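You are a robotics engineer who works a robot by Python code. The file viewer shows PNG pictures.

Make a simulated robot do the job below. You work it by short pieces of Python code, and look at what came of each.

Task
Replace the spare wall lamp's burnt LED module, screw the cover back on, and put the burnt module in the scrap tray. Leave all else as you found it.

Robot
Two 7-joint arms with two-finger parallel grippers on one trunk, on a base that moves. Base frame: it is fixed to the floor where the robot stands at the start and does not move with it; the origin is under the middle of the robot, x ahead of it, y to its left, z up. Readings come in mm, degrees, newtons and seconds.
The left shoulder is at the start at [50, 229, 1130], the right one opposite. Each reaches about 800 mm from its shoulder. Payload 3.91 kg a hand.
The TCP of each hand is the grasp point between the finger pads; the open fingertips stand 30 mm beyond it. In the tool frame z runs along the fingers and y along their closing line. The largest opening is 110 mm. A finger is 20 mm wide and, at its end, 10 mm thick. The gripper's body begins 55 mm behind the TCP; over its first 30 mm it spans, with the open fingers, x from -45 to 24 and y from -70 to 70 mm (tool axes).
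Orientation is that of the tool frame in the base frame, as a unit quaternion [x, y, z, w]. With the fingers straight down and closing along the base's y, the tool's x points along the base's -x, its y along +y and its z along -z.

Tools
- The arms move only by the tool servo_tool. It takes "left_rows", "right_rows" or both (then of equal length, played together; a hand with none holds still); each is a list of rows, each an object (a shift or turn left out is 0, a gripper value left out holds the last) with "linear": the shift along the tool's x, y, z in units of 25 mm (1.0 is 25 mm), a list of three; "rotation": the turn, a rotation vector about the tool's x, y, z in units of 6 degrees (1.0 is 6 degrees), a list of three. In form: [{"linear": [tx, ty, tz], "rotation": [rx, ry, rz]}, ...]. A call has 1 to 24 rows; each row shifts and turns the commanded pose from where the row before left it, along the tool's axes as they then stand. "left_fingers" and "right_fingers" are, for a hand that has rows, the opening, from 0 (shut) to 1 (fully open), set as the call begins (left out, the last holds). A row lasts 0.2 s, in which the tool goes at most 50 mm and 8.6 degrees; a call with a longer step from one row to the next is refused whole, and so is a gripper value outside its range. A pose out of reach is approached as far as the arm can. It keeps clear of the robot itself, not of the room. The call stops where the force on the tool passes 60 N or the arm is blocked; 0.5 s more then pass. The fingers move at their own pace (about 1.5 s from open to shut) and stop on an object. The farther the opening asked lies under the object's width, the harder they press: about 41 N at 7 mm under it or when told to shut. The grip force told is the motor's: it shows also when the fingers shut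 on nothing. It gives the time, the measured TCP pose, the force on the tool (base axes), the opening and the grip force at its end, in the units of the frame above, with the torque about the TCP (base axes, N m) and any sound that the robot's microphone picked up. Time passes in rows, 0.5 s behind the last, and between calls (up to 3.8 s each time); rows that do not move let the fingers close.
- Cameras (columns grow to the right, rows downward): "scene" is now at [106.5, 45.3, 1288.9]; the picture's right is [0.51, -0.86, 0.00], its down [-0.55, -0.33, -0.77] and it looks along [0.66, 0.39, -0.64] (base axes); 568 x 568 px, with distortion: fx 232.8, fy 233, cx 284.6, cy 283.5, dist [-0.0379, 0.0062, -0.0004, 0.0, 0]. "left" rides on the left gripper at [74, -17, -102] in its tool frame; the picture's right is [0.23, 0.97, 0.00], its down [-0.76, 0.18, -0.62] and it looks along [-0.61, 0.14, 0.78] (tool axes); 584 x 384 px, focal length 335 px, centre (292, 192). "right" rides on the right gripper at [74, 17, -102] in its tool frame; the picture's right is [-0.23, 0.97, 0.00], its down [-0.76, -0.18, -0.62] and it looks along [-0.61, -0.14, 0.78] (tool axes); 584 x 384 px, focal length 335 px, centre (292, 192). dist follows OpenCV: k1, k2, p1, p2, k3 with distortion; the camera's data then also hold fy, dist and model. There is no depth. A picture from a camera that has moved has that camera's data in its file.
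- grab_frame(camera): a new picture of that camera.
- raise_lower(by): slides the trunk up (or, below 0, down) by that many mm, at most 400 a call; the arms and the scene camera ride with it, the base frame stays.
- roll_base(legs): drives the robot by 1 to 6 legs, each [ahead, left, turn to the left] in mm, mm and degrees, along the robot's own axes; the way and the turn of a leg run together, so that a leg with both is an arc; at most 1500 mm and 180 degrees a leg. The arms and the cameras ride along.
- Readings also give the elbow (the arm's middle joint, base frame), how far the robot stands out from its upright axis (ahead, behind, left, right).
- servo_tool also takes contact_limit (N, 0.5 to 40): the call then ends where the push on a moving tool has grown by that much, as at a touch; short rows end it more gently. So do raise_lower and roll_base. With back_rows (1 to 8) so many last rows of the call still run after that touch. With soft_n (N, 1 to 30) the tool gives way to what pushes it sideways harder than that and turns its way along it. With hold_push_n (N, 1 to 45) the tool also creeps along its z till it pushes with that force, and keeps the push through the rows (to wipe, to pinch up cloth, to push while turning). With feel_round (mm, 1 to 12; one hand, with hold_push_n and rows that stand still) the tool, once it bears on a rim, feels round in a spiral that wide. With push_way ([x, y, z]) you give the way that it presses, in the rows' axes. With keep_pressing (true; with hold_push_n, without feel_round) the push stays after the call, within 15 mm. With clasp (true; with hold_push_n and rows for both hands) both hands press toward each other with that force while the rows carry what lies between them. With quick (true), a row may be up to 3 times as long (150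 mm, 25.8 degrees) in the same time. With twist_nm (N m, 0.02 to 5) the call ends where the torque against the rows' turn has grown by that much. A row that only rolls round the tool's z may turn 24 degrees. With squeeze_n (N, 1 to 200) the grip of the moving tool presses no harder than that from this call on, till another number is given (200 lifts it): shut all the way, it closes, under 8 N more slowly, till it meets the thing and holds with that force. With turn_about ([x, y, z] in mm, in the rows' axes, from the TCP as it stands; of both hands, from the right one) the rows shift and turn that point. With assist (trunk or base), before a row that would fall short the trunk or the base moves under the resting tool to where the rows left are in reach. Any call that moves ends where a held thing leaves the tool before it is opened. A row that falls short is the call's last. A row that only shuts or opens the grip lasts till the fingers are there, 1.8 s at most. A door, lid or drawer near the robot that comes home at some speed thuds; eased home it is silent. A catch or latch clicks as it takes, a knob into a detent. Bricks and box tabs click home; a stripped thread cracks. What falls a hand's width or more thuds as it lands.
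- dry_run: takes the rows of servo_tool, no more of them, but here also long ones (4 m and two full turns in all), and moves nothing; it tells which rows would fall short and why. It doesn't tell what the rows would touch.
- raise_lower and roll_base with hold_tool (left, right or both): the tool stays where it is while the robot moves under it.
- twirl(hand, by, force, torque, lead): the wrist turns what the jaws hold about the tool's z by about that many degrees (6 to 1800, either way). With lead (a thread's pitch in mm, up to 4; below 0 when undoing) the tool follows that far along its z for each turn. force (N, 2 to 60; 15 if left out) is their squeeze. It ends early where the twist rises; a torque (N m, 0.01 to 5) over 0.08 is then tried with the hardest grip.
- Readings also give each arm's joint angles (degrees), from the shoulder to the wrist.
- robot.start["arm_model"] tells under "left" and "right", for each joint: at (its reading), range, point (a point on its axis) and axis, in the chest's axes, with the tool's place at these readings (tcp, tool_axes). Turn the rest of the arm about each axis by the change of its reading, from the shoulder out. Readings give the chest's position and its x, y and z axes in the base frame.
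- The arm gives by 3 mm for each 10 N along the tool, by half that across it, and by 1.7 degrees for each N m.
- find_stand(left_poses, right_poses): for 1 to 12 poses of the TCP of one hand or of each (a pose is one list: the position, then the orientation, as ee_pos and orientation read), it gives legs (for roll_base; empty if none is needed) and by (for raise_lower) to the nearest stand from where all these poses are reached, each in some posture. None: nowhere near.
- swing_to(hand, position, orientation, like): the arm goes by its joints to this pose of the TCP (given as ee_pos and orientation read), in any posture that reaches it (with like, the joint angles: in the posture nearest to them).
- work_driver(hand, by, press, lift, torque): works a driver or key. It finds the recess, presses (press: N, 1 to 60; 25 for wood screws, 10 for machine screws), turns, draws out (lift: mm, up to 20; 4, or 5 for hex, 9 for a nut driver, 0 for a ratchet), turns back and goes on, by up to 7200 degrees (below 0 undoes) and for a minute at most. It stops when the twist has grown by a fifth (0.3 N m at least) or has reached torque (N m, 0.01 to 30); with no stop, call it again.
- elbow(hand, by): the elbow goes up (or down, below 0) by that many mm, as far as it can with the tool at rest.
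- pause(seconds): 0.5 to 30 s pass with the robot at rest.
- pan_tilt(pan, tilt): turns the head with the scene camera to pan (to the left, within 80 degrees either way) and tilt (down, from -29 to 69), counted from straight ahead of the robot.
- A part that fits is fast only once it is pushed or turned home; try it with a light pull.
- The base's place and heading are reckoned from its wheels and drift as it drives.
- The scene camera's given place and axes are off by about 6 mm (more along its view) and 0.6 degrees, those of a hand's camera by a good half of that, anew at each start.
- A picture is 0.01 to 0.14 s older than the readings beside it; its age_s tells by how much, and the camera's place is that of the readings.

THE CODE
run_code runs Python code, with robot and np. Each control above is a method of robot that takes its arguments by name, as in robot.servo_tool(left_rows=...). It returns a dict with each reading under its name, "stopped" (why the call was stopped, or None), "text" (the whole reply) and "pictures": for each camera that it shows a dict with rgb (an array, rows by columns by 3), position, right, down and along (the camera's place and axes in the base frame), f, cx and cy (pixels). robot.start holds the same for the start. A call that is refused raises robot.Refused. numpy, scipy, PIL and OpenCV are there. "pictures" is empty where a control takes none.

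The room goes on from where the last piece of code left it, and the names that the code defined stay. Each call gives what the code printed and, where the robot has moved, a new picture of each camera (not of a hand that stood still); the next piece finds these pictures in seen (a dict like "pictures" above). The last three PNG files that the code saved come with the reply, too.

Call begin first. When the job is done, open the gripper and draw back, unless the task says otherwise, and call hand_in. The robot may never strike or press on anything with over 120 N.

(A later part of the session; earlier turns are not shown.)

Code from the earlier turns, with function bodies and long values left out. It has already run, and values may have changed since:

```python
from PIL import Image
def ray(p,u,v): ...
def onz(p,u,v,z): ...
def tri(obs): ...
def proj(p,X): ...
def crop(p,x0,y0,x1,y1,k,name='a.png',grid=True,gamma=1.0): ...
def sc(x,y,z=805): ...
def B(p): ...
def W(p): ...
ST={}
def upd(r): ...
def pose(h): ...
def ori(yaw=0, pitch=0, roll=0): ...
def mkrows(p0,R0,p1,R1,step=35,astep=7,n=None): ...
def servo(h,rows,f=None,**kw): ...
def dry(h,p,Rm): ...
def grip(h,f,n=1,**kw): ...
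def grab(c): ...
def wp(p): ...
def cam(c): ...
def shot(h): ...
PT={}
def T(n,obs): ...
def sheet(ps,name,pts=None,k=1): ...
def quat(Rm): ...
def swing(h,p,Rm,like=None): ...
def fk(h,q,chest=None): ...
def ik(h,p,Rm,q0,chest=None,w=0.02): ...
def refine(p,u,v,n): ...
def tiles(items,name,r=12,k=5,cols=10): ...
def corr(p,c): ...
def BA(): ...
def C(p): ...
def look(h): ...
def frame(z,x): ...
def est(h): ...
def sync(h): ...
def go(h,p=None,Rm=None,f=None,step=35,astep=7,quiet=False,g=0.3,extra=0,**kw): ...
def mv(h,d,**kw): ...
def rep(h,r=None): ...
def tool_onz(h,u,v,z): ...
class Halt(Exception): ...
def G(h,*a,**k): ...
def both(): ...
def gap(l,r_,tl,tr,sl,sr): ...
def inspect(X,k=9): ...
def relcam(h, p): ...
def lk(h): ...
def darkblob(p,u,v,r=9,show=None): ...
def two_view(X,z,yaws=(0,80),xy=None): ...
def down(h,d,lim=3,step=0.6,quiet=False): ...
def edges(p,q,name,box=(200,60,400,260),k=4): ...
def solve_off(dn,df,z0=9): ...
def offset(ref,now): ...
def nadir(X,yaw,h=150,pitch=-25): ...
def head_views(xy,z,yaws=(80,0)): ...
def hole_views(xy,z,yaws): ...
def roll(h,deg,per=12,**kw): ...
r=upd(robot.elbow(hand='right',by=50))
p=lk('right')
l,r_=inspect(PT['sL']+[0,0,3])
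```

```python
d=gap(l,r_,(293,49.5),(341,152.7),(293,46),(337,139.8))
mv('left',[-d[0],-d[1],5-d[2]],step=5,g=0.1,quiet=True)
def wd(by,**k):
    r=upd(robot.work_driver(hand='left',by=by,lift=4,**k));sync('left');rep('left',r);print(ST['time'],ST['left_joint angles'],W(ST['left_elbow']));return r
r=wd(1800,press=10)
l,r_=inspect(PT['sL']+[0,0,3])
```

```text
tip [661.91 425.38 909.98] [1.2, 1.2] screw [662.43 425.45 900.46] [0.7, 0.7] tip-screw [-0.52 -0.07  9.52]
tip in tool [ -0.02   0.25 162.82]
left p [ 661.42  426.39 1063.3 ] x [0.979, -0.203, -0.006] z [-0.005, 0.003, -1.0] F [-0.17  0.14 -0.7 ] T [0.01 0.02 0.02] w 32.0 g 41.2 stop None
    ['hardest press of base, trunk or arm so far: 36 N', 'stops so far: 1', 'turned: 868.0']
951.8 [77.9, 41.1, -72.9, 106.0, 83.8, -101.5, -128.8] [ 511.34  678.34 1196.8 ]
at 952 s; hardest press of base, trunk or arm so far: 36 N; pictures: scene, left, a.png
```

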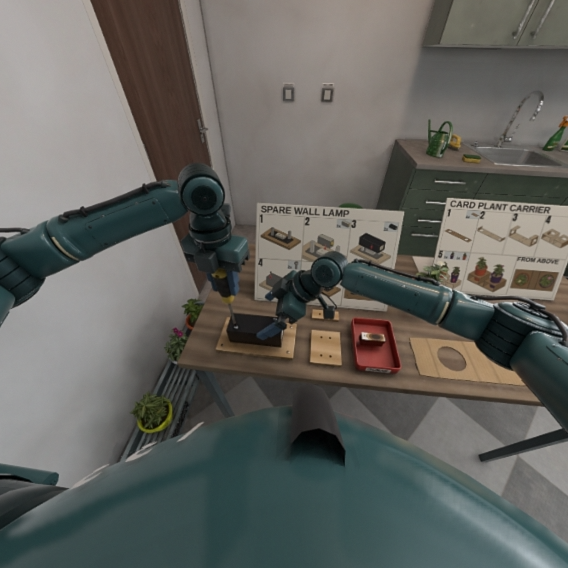

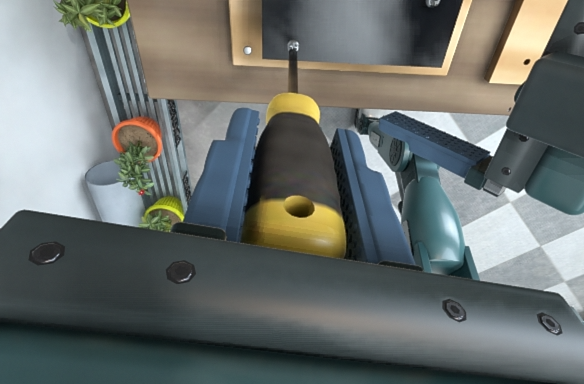

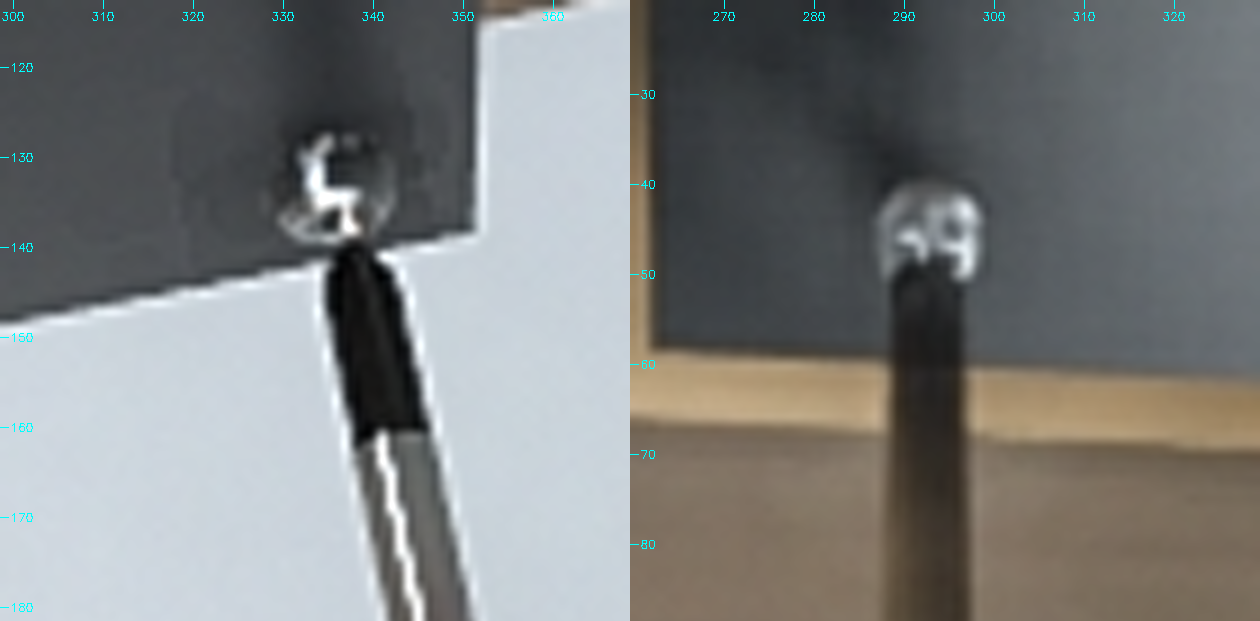

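```python
mv('left',[0,0,2],g=0.1,quiet=True)
r=upd(robot.elbow(hand='left',by=60));sync('left')
r=wd(1800,press=10)
l,r_=inspect(PT['sL']+[0,0,3])
```

```text
left p [ 660.98  428.63 1062.3 ] x [0.927, -0.375, -0.004] z [-0.003, 0.005, -1.0] F [-0.77  0.68 -0.4 ] T [-0.01  0.    0.  ] w 32.0 g 40.7 stop None
    ['hardest press of base, trunk or arm so far: 36 N', 'stops so far: 1', 'turned: 111.0']
1002.4 [84.1, 42.4, -82.2, 106.2, 86.9, -95.3, -138.6] [ 508.39  683.08 1228.  ]
at 1002 s; hardest press of base, trunk or arm so far: 36 N; pictures: scene, left, a.png
```

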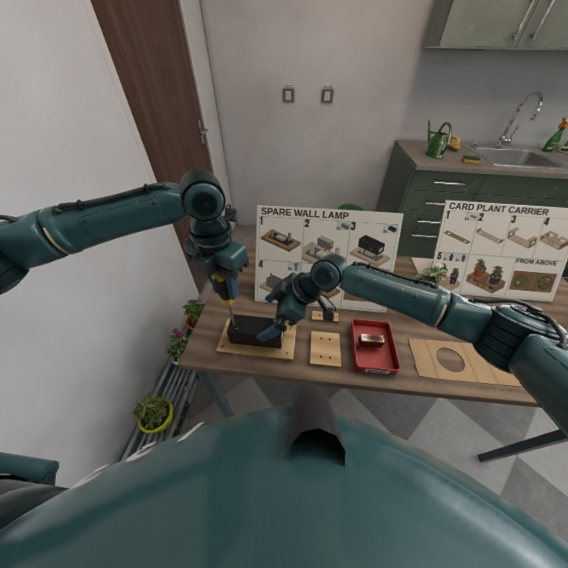

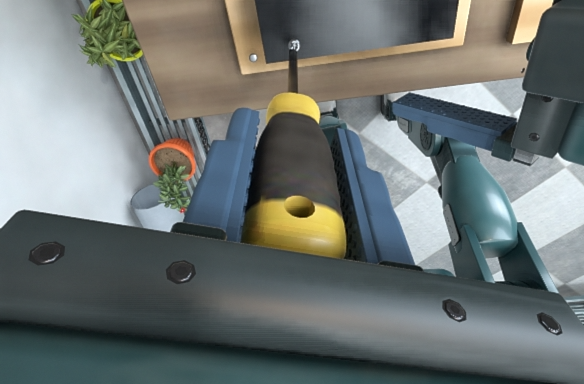

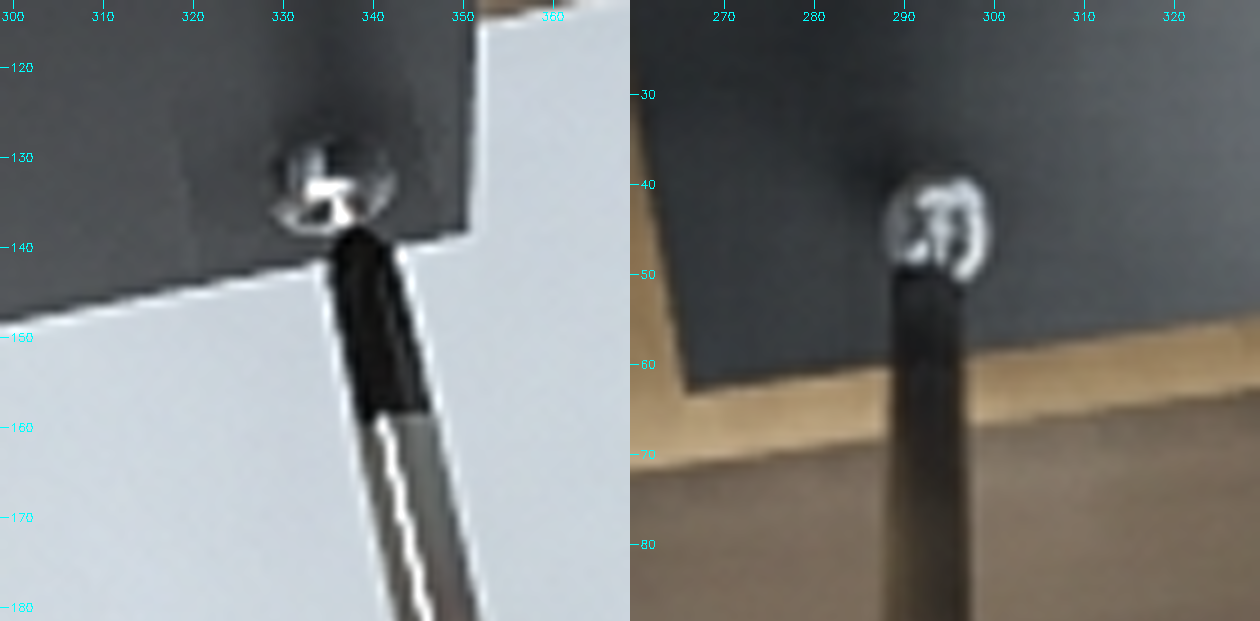

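```python
mv('left',[0,0,6],g=0.1,quiet=True)
G('left',[662.6,425.7,1068],ori(-80,0),quiet=True,astep=8)
G('left',[662.6,425.7,1066],ori(0,0),astep=8,extra=2)
l,r_=inspect(PT['sL']+[0,0,3])
```

```text
left p [ 663.55  424.9  1064.7 ] x [-1.0, 0.002, 0.004] z [-0.004, -0.002, -1.0] F [-0.06 -0.29 -0.9 ] T [-0.01  0.04  0.  ] w 32.0 g 41.3 stop None
    ['hardest press of base, trunk or arm so far: 36 N', 'stops so far: 1']
    innov [ 0.95 -0.8  -1.3 ] [-0.09  0.24 -0.13]
at 1009 s; hardest press of base, trunk or arm so far: 36 N; pictures: scene, left, a.png
```

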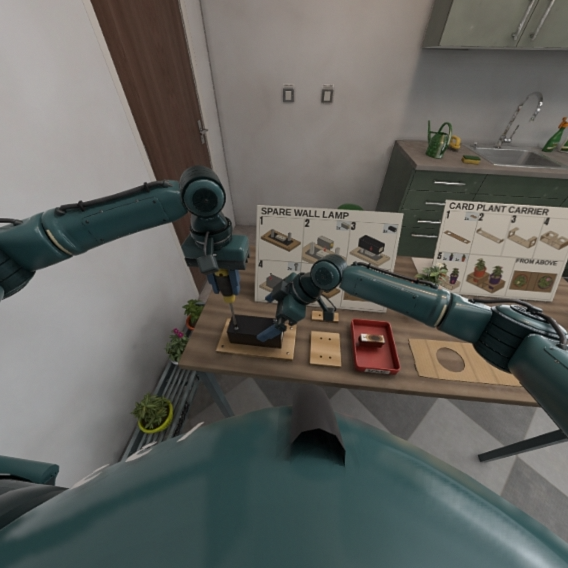

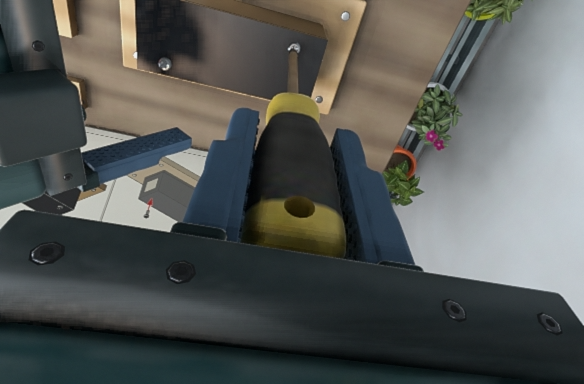

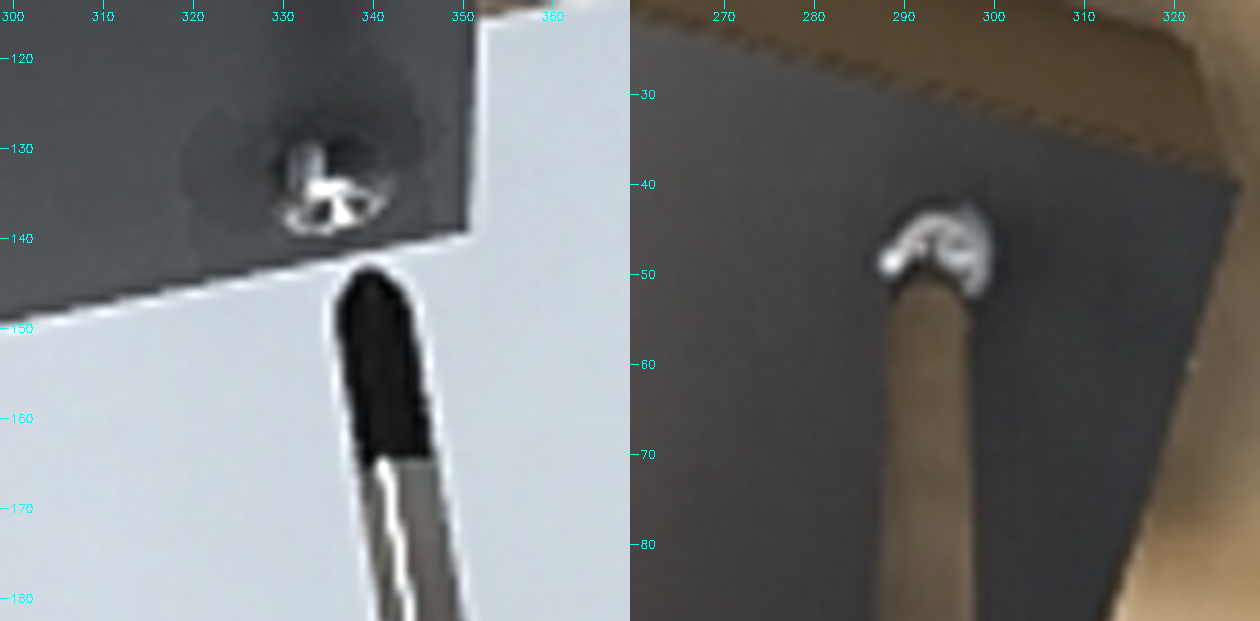

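```python
d=gap(l,r_,(293,49.5),(339.5,143.2),(293.6,48),(335.7,136.3))
mv('left',[-d[0],-d[1],5-d[2]],step=5,g=0.1,quiet=True)
r=wd(1080,press=10)
l,r_=inspect(PT['sL']+[0,0,3])
```

```text
tip [661.11 426.12 902.55] [0.8, 0.8] screw [662.1  426.78 896.81] [0.2, 0.2] tip-screw [-0.99 -0.66  5.73]
tip in tool [  1.76   1.47 162.16]
left p [ 662.52  426.76 1056.1 ] x [-0.956, -0.293, -0.012] z [0.012, 0.002, -1.0] F [-0.45 -0.21  0.3 ] T [-0.02  0.06  0.01] w 31.9 g 41.6 stop the twist has grown
    ['hardest press of base, trunk or arm so far: 36 N', 'stops so far: 1', 'turned: 493.0', 'stopped: the twist has grown']
1047.8 [76.0, 41.2, -72.9, 106.6, 81.3, -100.3, 80.0] [ 508.58  681.6  1193.8 ]
at 1048 s; hardest press of base, trunk or arm so far: 36 N; pictures: scene, left, a.png
```

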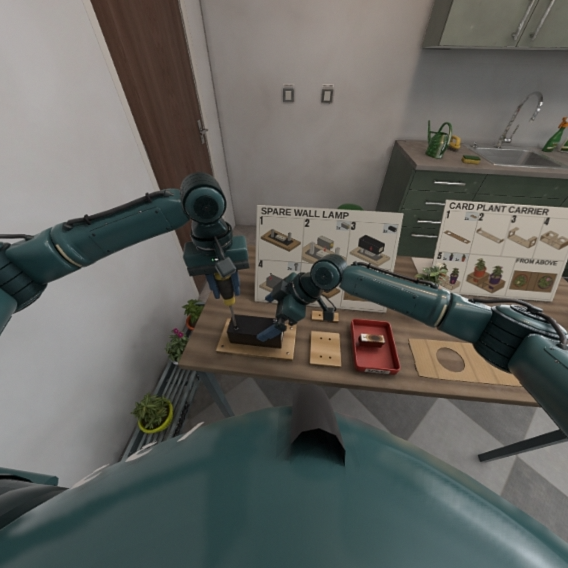

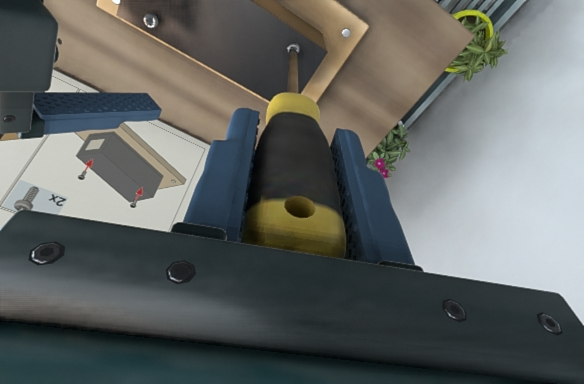

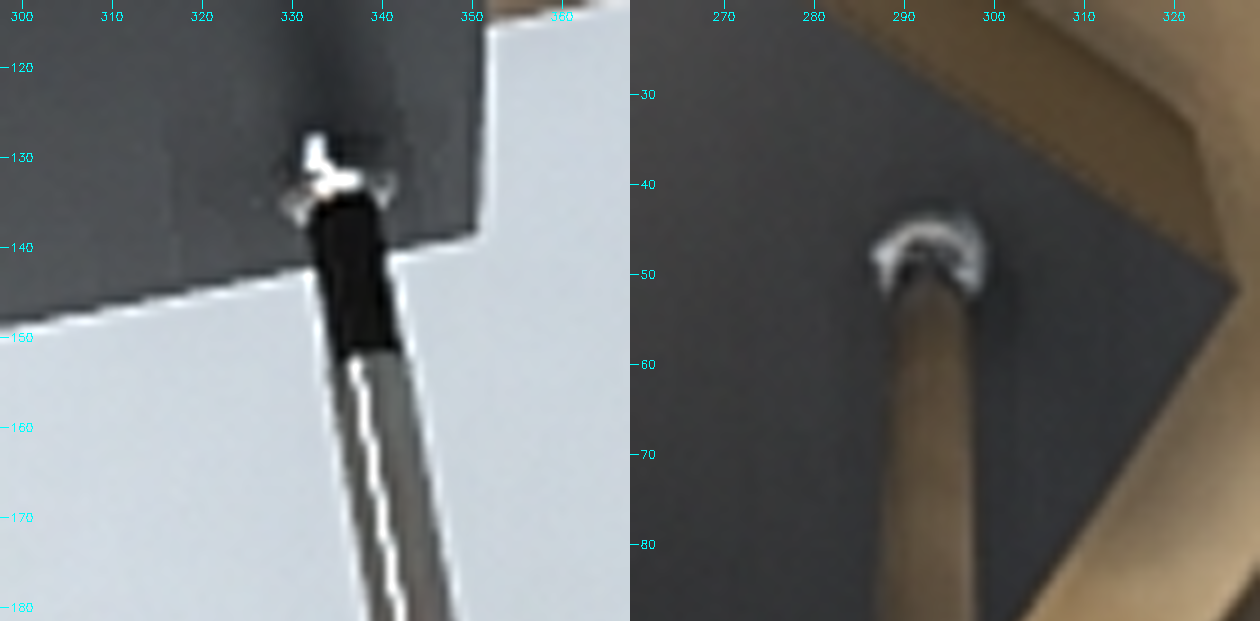

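```python
def yawof(h):
    Rm=pose(h)[1];return np.degrees(np.arctan2(-Rm[1,0],-Rm[0,0]))
r=servo('left',[{'linear':[0,0,0]}]*6,hold_push_n=15,keep_pressing=True);rep('left');print(yawof('left'))
for i in range(8):
    r=servo('left',[{'rotation':[0,0,2/6]}]*2+[{'linear':[0,0,0]}]*3,hold_push_n=15,keep_pressing=True)
    print(round(yawof('left'),1),pose('left')[0],W(ST['left_force']),W(ST['left_torque']),ST['left_width'],[x for x in r['text'].split('\n') if 'heard' in x],r['stopped'])
    if abs(ST['left_torque'][2])>0.45 or r['stopped'] or 'heard' in r['text']: break
sync('left')
l,r_=inspect(PT['sL']+[0,0,3])
```

```text
left p [ 662.75  426.4  1056.1 ] x [-0.956, -0.293, -0.013] z [0.012, 0.006, -1.0] F [-0.8   0.07 12.8 ] T [0.04 0.28 0.01] w 31.9 g 41.0 stop None
17.022698614852168
13.5 [ 662.05  424.61 1055.6 ] [-0.53  0.83 13.9 ] [0.15 0.19 0.2 ] 31.9 [] None
9.5 [ 661.77  424.26 1055.6 ] [-1.1   1.06 15.7 ] [0.12 0.18 0.19] 31.9 [] None
5.5 [ 662.48  424.21 1055.6 ] [-0.98  0.21 14.7 ] [0.11 0.12 0.13] 31.9 [] None
1.3 [ 661.92  424.95 1055.6 ] [-1.92  1.54 15.6 ] [0.09 0.23 0.12] 31.9 [] None
-2.7 [ 661.65  424.18 1055.5 ] [-1.03 -0.49 12.2 ] [-0.02  0.17  0.12] 31.9 [] None
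-6.7 [ 662.27  424.66 1055.5 ] [-0.84  0.39 13.  ] [-0.02  0.18  0.16] 31.9 [] None
-10.5 [ 662.01  424.41 1055.5 ] [-1.48  0.73 15.9 ] [0.   0.25 0.25] 31.9 [] None
-14.6 [ 662.68  425.6  1057.9 ] [-1.35  0.4  14.3 ] [-0.    0.23  0.19] 31.9 [] None
at 1059 s; hardest press of base, trunk or arm so far: 36 N; pictures: scene, left, a.png
```

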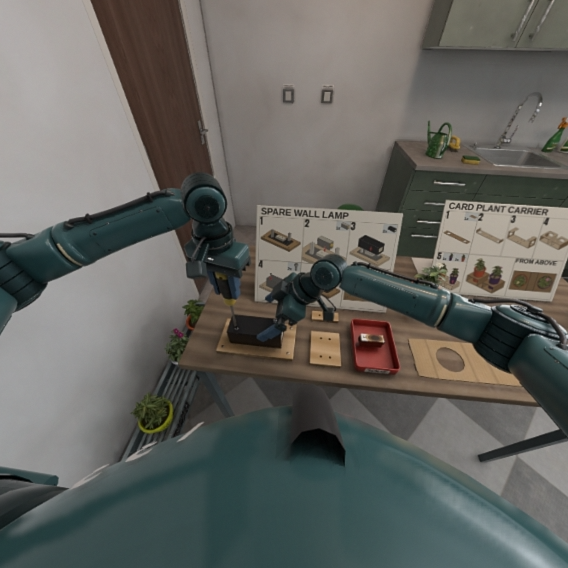

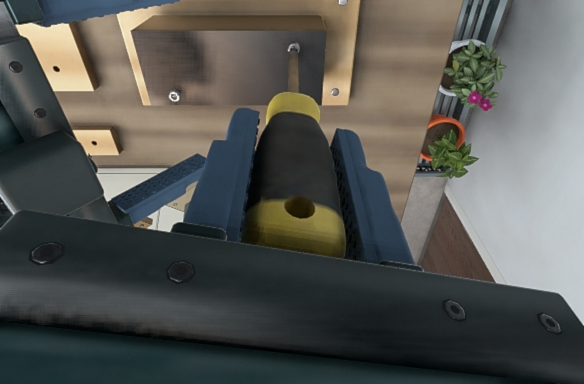

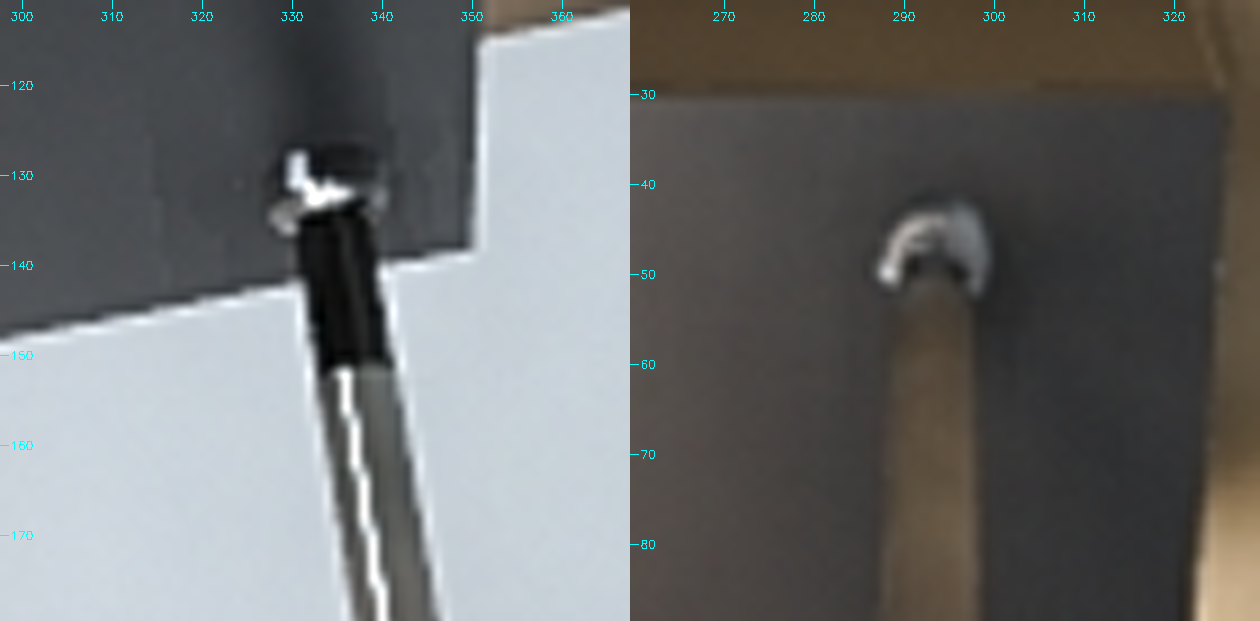

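```python
for i in range(6):
    r=servo('left',[{'rotation':[0,0,3/6]}]*2,hold_push_n=18,keep_pressing=True,twist_nm=0.35)
    print(round(yawof('left'),1),pose('left')[0],W(ST['left_force']),W(ST['left_torque']),ST['left_width'],[x for x in r['text'].split('\n') if 'heard' in x],r['stopped'],ST['left_joint angles'][6])
    if abs(ST['left_torque'][2])>0.45 or r['stopped'] or 'heard' in r['text']: break
sync('left')
l,r_=inspect(PT['sL']+[0,0,3])
```

```text
-20.2 [ 662.25  424.57 1056.2 ] [-1.88  0.31 18.  ] [0.07 0.28 0.33] 31.9 [] None 42.8
-26.2 [ 660.51  424.13 1055.6 ] [-1.3   0.59 16.4 ] [-0.01  0.22  0.42] 31.9 [] None 36.9
-31.9 [ 661.78  424.77 1057.4 ] [-1.43  0.01 17.8 ] [-0.14  0.21  0.41] 31.9 [] None 31.2
-38.2 [ 661.36  424.25 1056.2 ] [-1.42 -0.41 17.9 ] [-0.02  0.24  0.39] 31.9 [] None 24.7
-44.1 [ 662.78  426.09 1055.5 ] [-2.32 -1.23 16.9 ] [-0.16  0.33  0.44] 31.9 [] None 18.7
-50.0 [ 661.79  425.28 1055.6 ] [-1.1  -0.37 17.9 ] [-0.09  0.3   0.36] 31.9 [] None 13.1
at 1064 s; hardest press of base, trunk or arm so far: 36 N; pictures: scene, left, a.png
```

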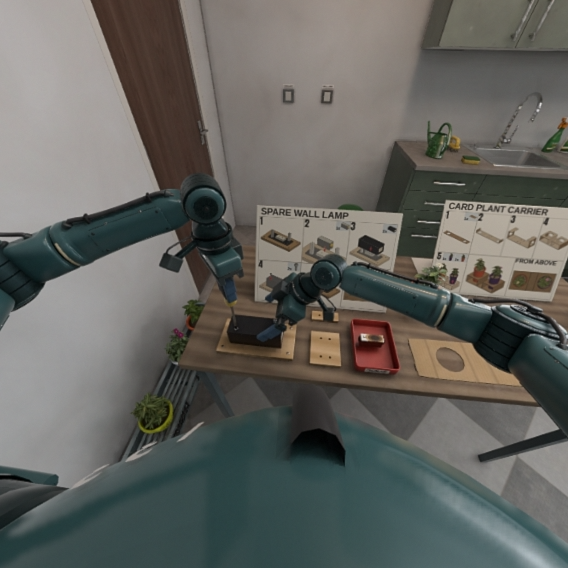

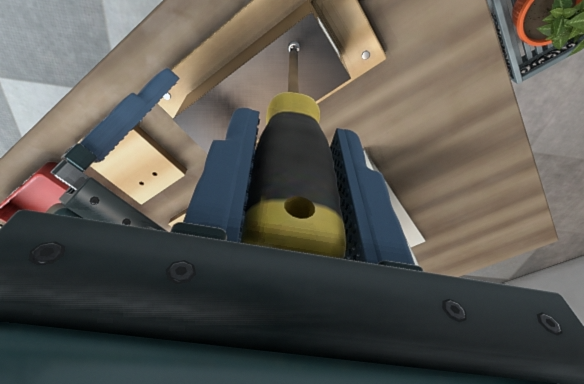

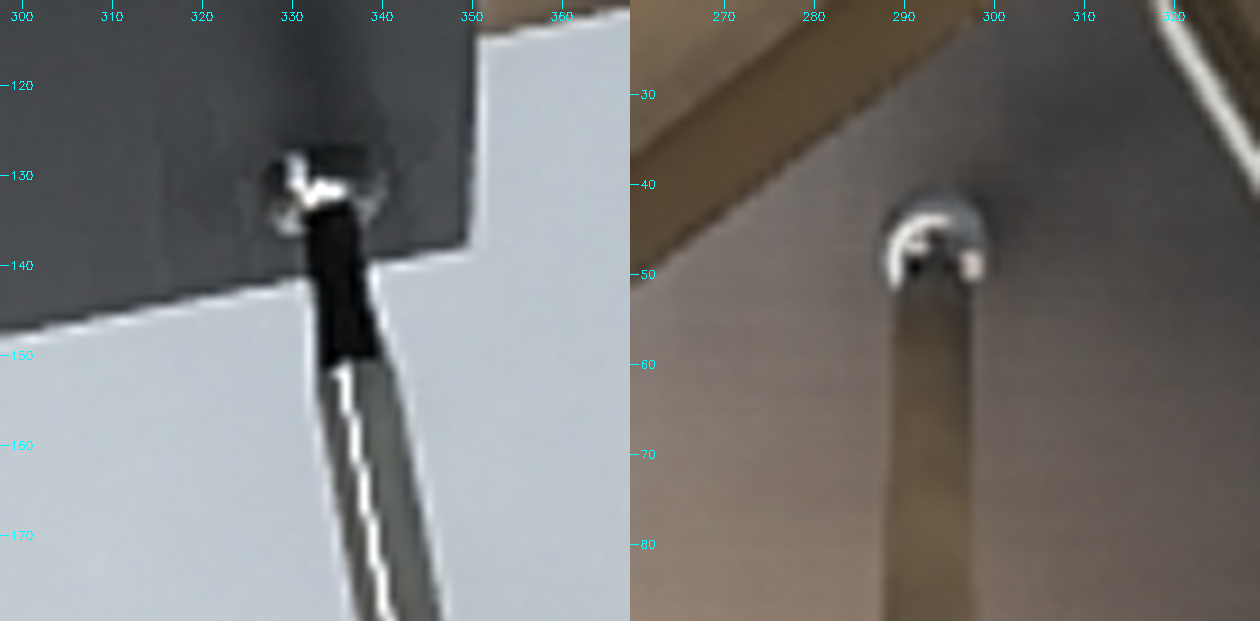

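```python
r=go('left',est('left')[0]+[0,0,18],step=3);sync('left')
l,r_=inspect(PT['sL']+[0,0,3]);Image.open('a.png').save('c.png')
G('right',[700,238,950],ori(90,40),quiet=True)
r=upd(robot.elbow(hand='left',by=70));sync('left')
G('left',[696.4,329,1085],ori(0,0),quiet=True)
G('left',[696.4,329,1068],ori(0,0),step=5,extra=2);print(ST['left_joint angles'])
l,r_=inspect(PT['sR']+[0,0,1])
```

```text
left p [ 661.06  425.23 1064.1 ] x [-0.628, 0.778, -0.002] z [0.011, 0.007, -1.0] F [ 0.56 -0.23 -1.2 ] T [-0.02 -0.01 -0.02] w 31.9 g 40.4 stop None
    ['hardest press of base, trunk or arm so far: 36 N', 'stops so far: 1']
    innov [-0.73 -0.05 -9.5 ] [ 0.48  0.12 -1.08]
left p [ 698.23  329.52 1068.7 ] x [-1.0, -0.004, -0.002] z [0.002, -0.0, -1.0] F [ 0.31 -0.48 -0.3 ] T [-0.01 -0.04  0.  ] w 31.7 g 41.2 stop None
    ['hardest press of base, trunk or arm so far: 36 N', 'stops so far: 1']
    innov [1.83 0.52 0.7 ] [-0.01 -0.11  0.22]
[97.2, 23.6, -96.4, 90.6, 96.5, -86.4, 66.8]
at 1073 s; hardest press of base, trunk or arm so far: 36 N; pictures: scene, right, left, c.png, a.png
```

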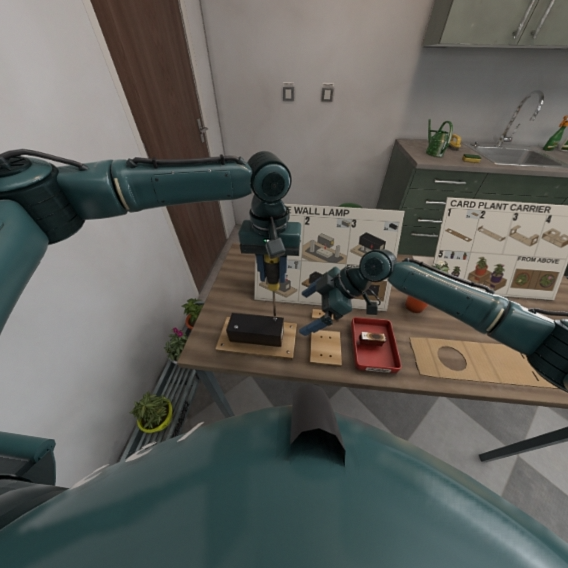

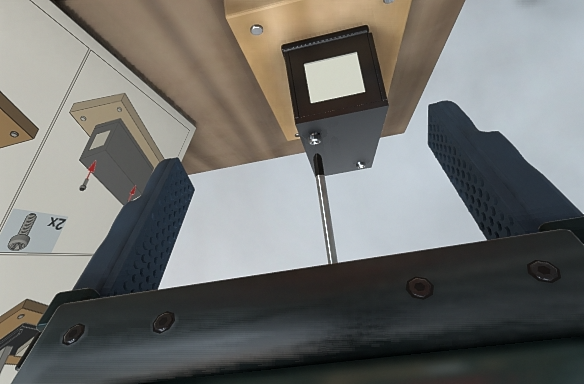

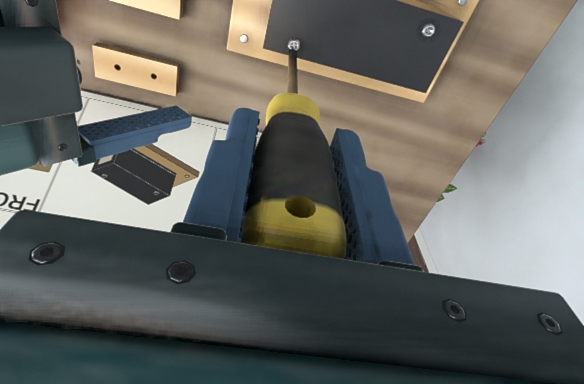

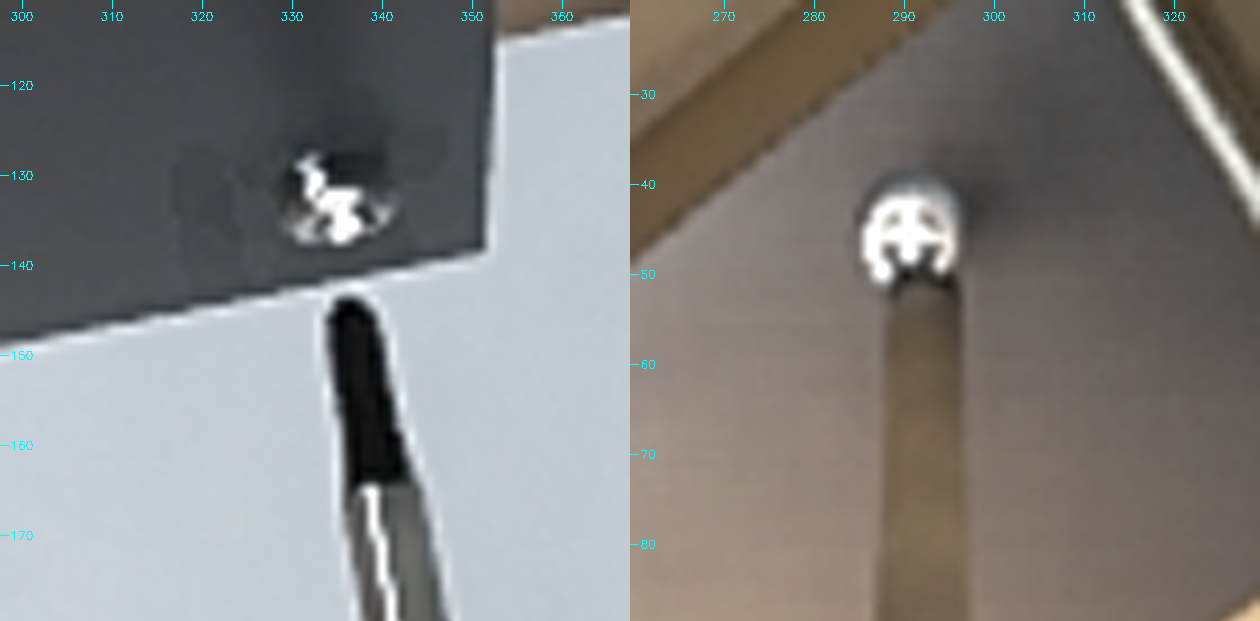

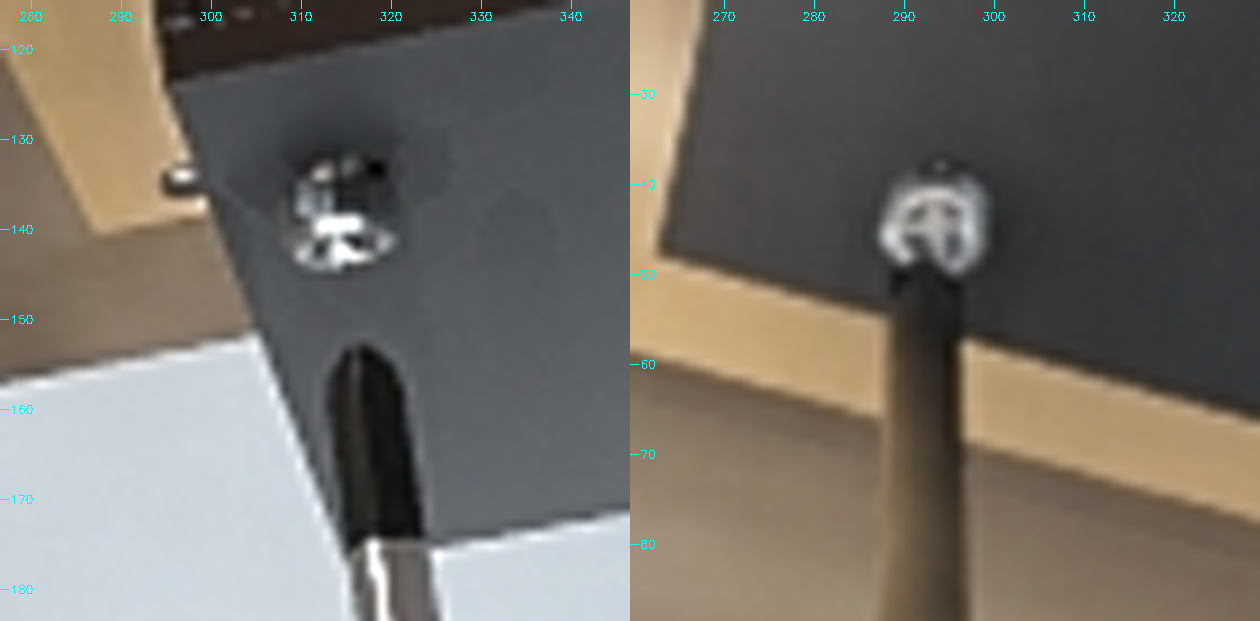

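```python
d=gap(l,r_,(292.3,49),(316.7,153),(293.3,44.7),(314.8,141.7))
mv('left',[-d[0],-d[1],5-d[2]],step=5,g=0.1,quiet=True)
r=wd(1440,press=10)
l,r_=inspect(PT['sR']+[0,0,1])
```

```text
tip [696.06 329.88 906.93] [0.7, 0.7] screw [695.6  330.47 898.41] [0.3, 0.3] tip-screw [ 0.46 -0.59  8.52]
tip in tool [  2.49   0.4  161.77]
left p [ 695.54  330.82 1061.1 ] x [0.968, -0.25, -0.006] z [-0.006, -0.001, -1.0] F [-0.14  0.75 -0.2 ] T [-0.03 -0.   -0.01] w 31.6 g 40.9 stop None
    ['hardest press of base, trunk or arm so far: 36 N', 'stops so far: 1', 'turned: 858.0']
1132.7 [81.8, 23.1, -77.3, 90.9, 82.8, -99.7, -128.0] [ 559.41  590.38 1204.6 ]
at 1133 s; hardest press of base, trunk or arm so far: 36 N; pictures: scene, left, a.png
```

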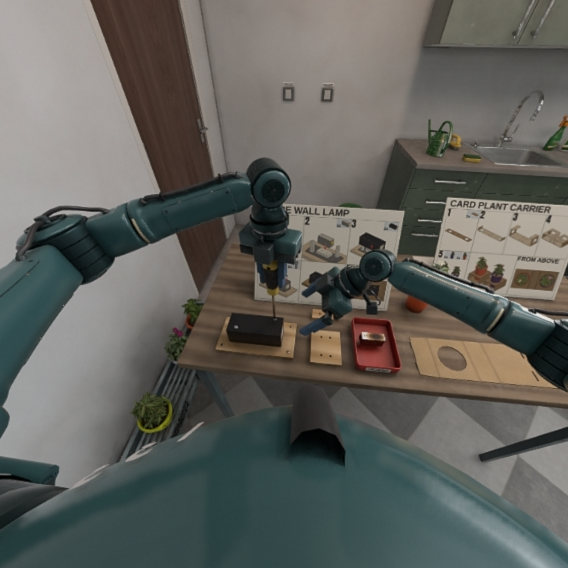

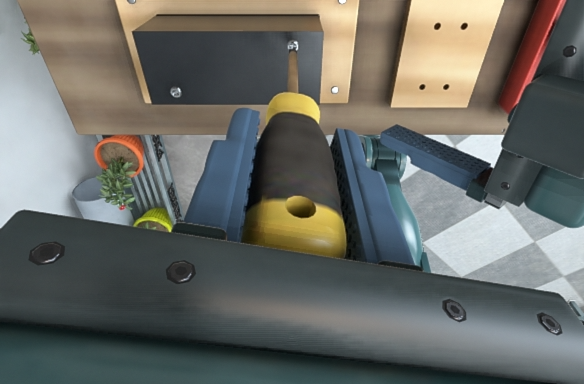

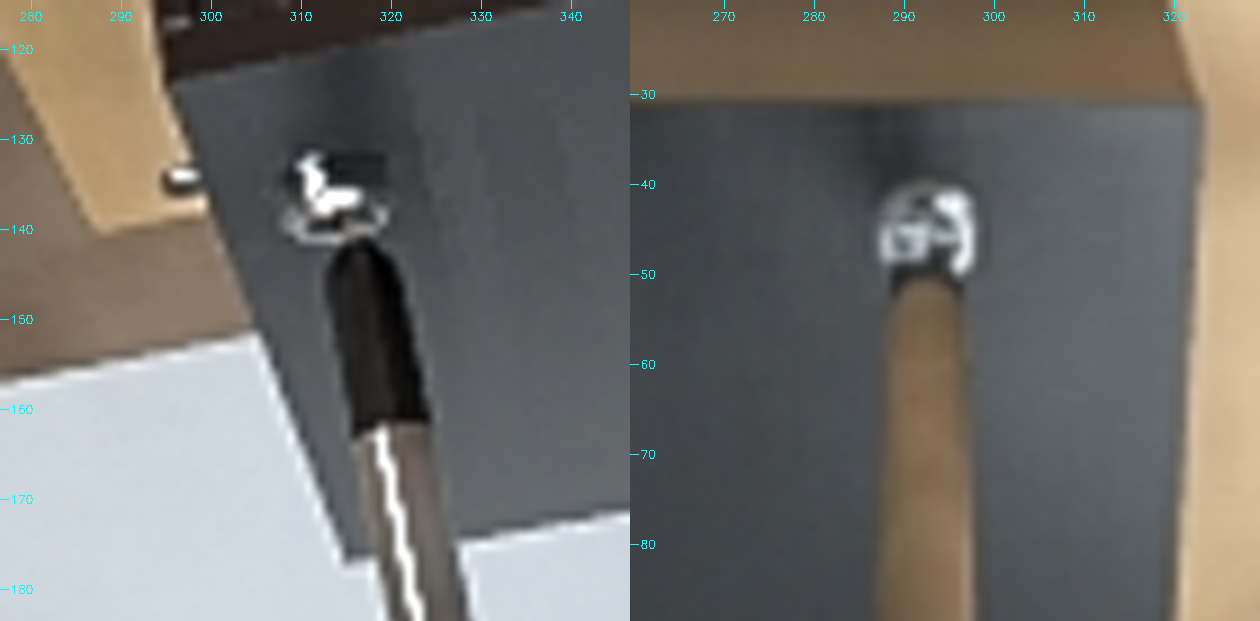

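```python
mv('left',[0,0,6],g=0.1,quiet=True)
r=upd(robot.elbow(hand='left',by=50));sync('left')
G('left',[696.2,329.8,1067],ori(-80,0),quiet=True,astep=8)
G('left',[696.2,329.8,1065],ori(0,0),astep=8,extra=2)
l,r_=inspect(PT['sR']+[0,0,1])
```

```text
left p [ 696.52  329.69 1064.1 ] x [-1.0, 0.004, -0.002] z [0.002, 0.004, -1.0] F [-0.16 -0.27 -1.  ] T [-0.02  0.02  0.01] w 31.6 g 41.2 stop None
    ['hardest press of base, trunk or arm so far: 36 N', 'stops so far: 1']
    innov [ 0.32 -0.11 -0.9 ] [ 0.22 -0.14 -0.24]
at 1140 s; hardest press of base, trunk or arm so far: 36 N; pictures: scene, left, a.png
```

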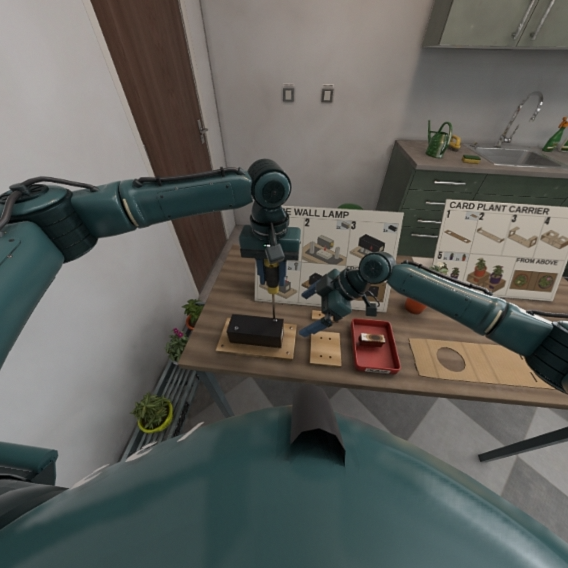

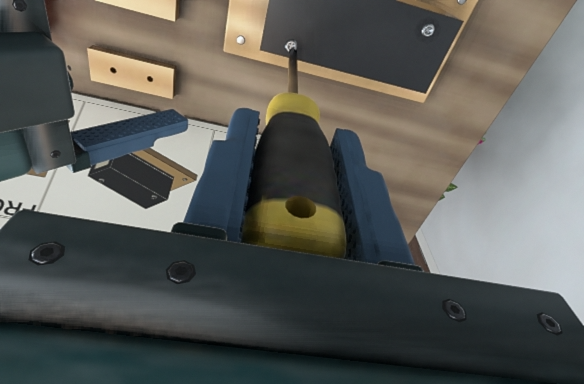

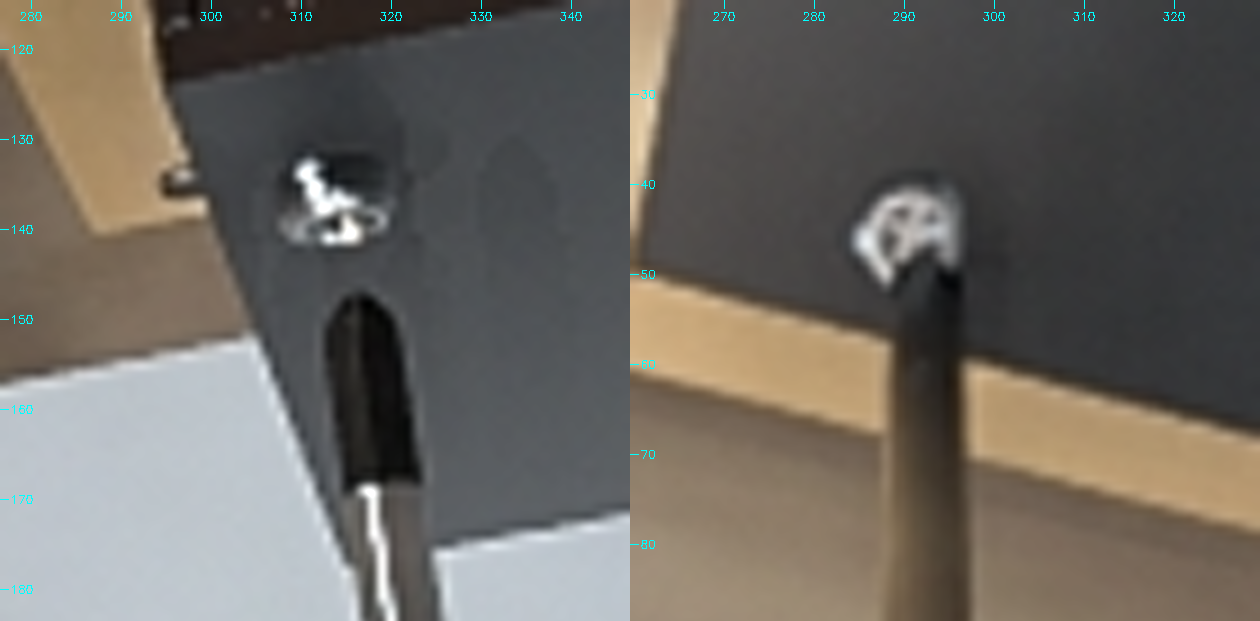

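```python
d=gap(l,r_,(292.3,49),(316.5,147.2),(290.3,45.5),(313.8,139))
mv('left',[-d[0],-d[1],5-d[2]],step=5,g=0.1,quiet=True)
r=wd(400,press=10)
l,r_=inspect(PT['sR']+[0,0,1])
```

```text
tip [696.18 331.37 902.55] [1.4, 1.4] screw [696.29 329.76 896.77] [0.7, 0.7] tip-screw [-0.12  1.61  5.78]
tip in tool [  0.74   1.07 161.55]
left p [ 695.75  331.29 1056.9 ] x [1.0, 0.012, -0.011] z [-0.011, -0.007, -1.0] F [ 0.03 -0.31 -0.9 ] T [-0.01 -0.04  0.01] w 31.6 g 40.7 stop the twist has grown
    ['hardest press of base, trunk or arm so far: 36 N', 'stops so far: 1', 'turned: 136.0', 'stopped: the twist has grown']
1158.4 [86.5, 24.0, -85.3, 90.5, 87.5, -93.2, -113.1] [ 559.7   599.22 1230.4 ]
at 1158 s; hardest press of base, trunk or arm so far: 36 N; pictures: scene, left, a.png
```

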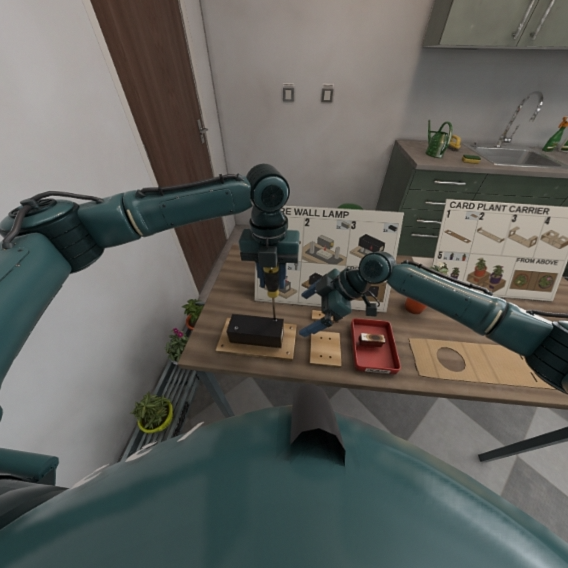

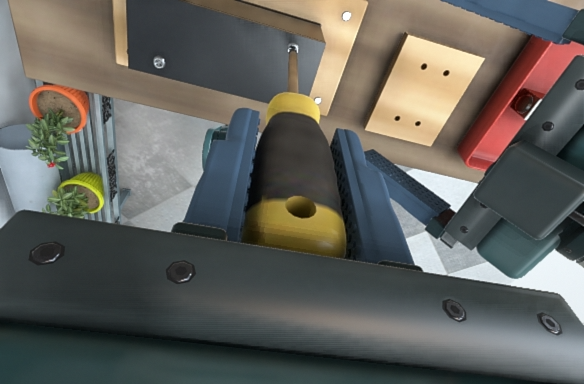

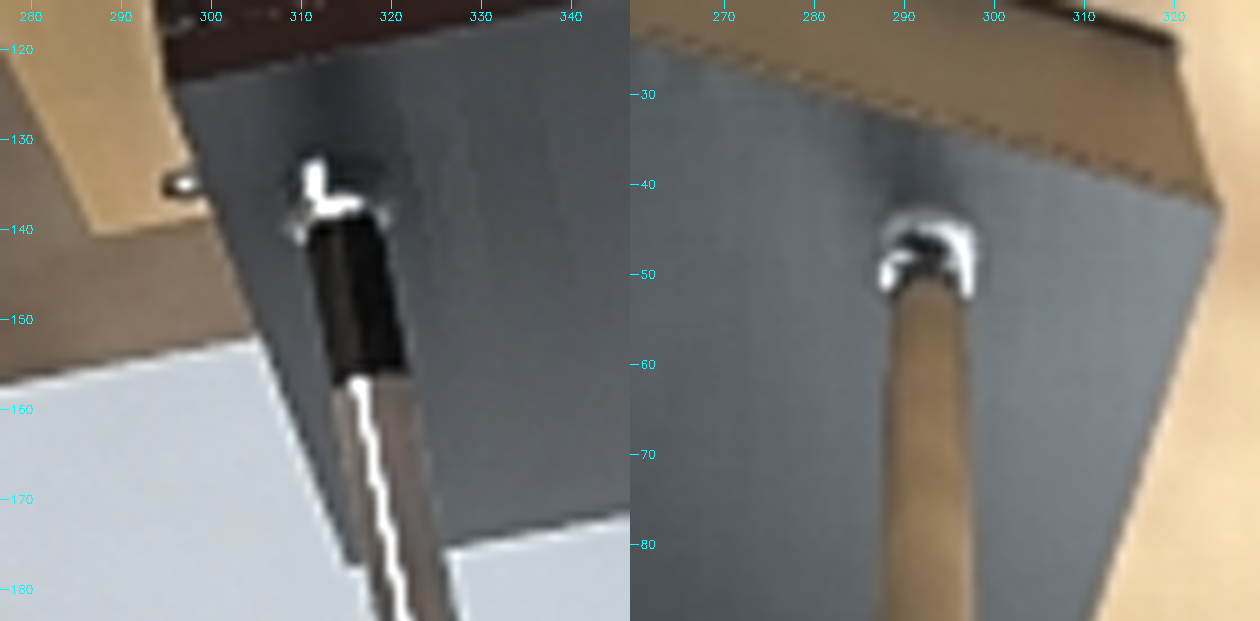

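```python
r=servo('left',[{'linear':[0,0,0]}]*6,hold_push_n=16,keep_pressing=True);rep('left');print(yawof('left'))
for i in range(5):
    r=servo('left',[{'rotation':[0,0,3/6]}]*2,hold_push_n=18,keep_pressing=True,twist_nm=0.45)
    print(round(yawof('left'),1),pose('left')[0],W(ST['left_force']),W(ST['left_torque']),ST['left_width'],[x for x in r['text'].split('\n') if 'heard' in x],r['stopped'],ST['left_joint angles'][6])
    if abs(ST['left_torque'][2])>0.42 or r['stopped'] or 'heard' in r['text']: break
sync('left')
r=go('left',est('left')[0]+[0,0,22],step=3);sync('left')
l,r_=inspect(PT['sR']+[0,0,1])
```

```text
left p [ 695.74  330.78 1056.9 ] x [1.0, 0.01, -0.013] z [-0.013, -0.005, -1.0] F [-1.11  0.55 15.6 ] T [0.13 0.2  0.02] w 31.6 g 41.1 stop None
-179.44417027766445
175.7 [ 697.22  329.13 1055.1 ] [-1.61  1.07 17.5 ] [0.12 0.21 0.38] 31.6 [] None -117.9
169.6 [ 699.06  330.06 1055.7 ] [-1.    0.12 18.  ] [0.16 0.24 0.39] 31.6 [] None -124.7
163.8 [ 696.11  331.11 1056.5 ] [-0.92 -0.   17.2 ] [0.17 0.22 0.47] 31.6 [] None -130.0
left p [ 695.59  331.53 1070.1 ] x [0.955, -0.296, -0.006] z [-0.008, -0.006, -1.0] F [ 0.63 -0.85 -2.  ] T [ 0.01 -0.01 -0.05] w 31.6 g 41.0 stop None
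    ['hardest press of base, trunk or arm so far: 36 N', 'stops so far: 1']
    innov [-0.52  0.42 -8.4 ] [-0.   -0.   -1.03]
at 1164 s; hardest press of base, trunk or arm so far: 36 N; pictures: scene, left, a.png
```

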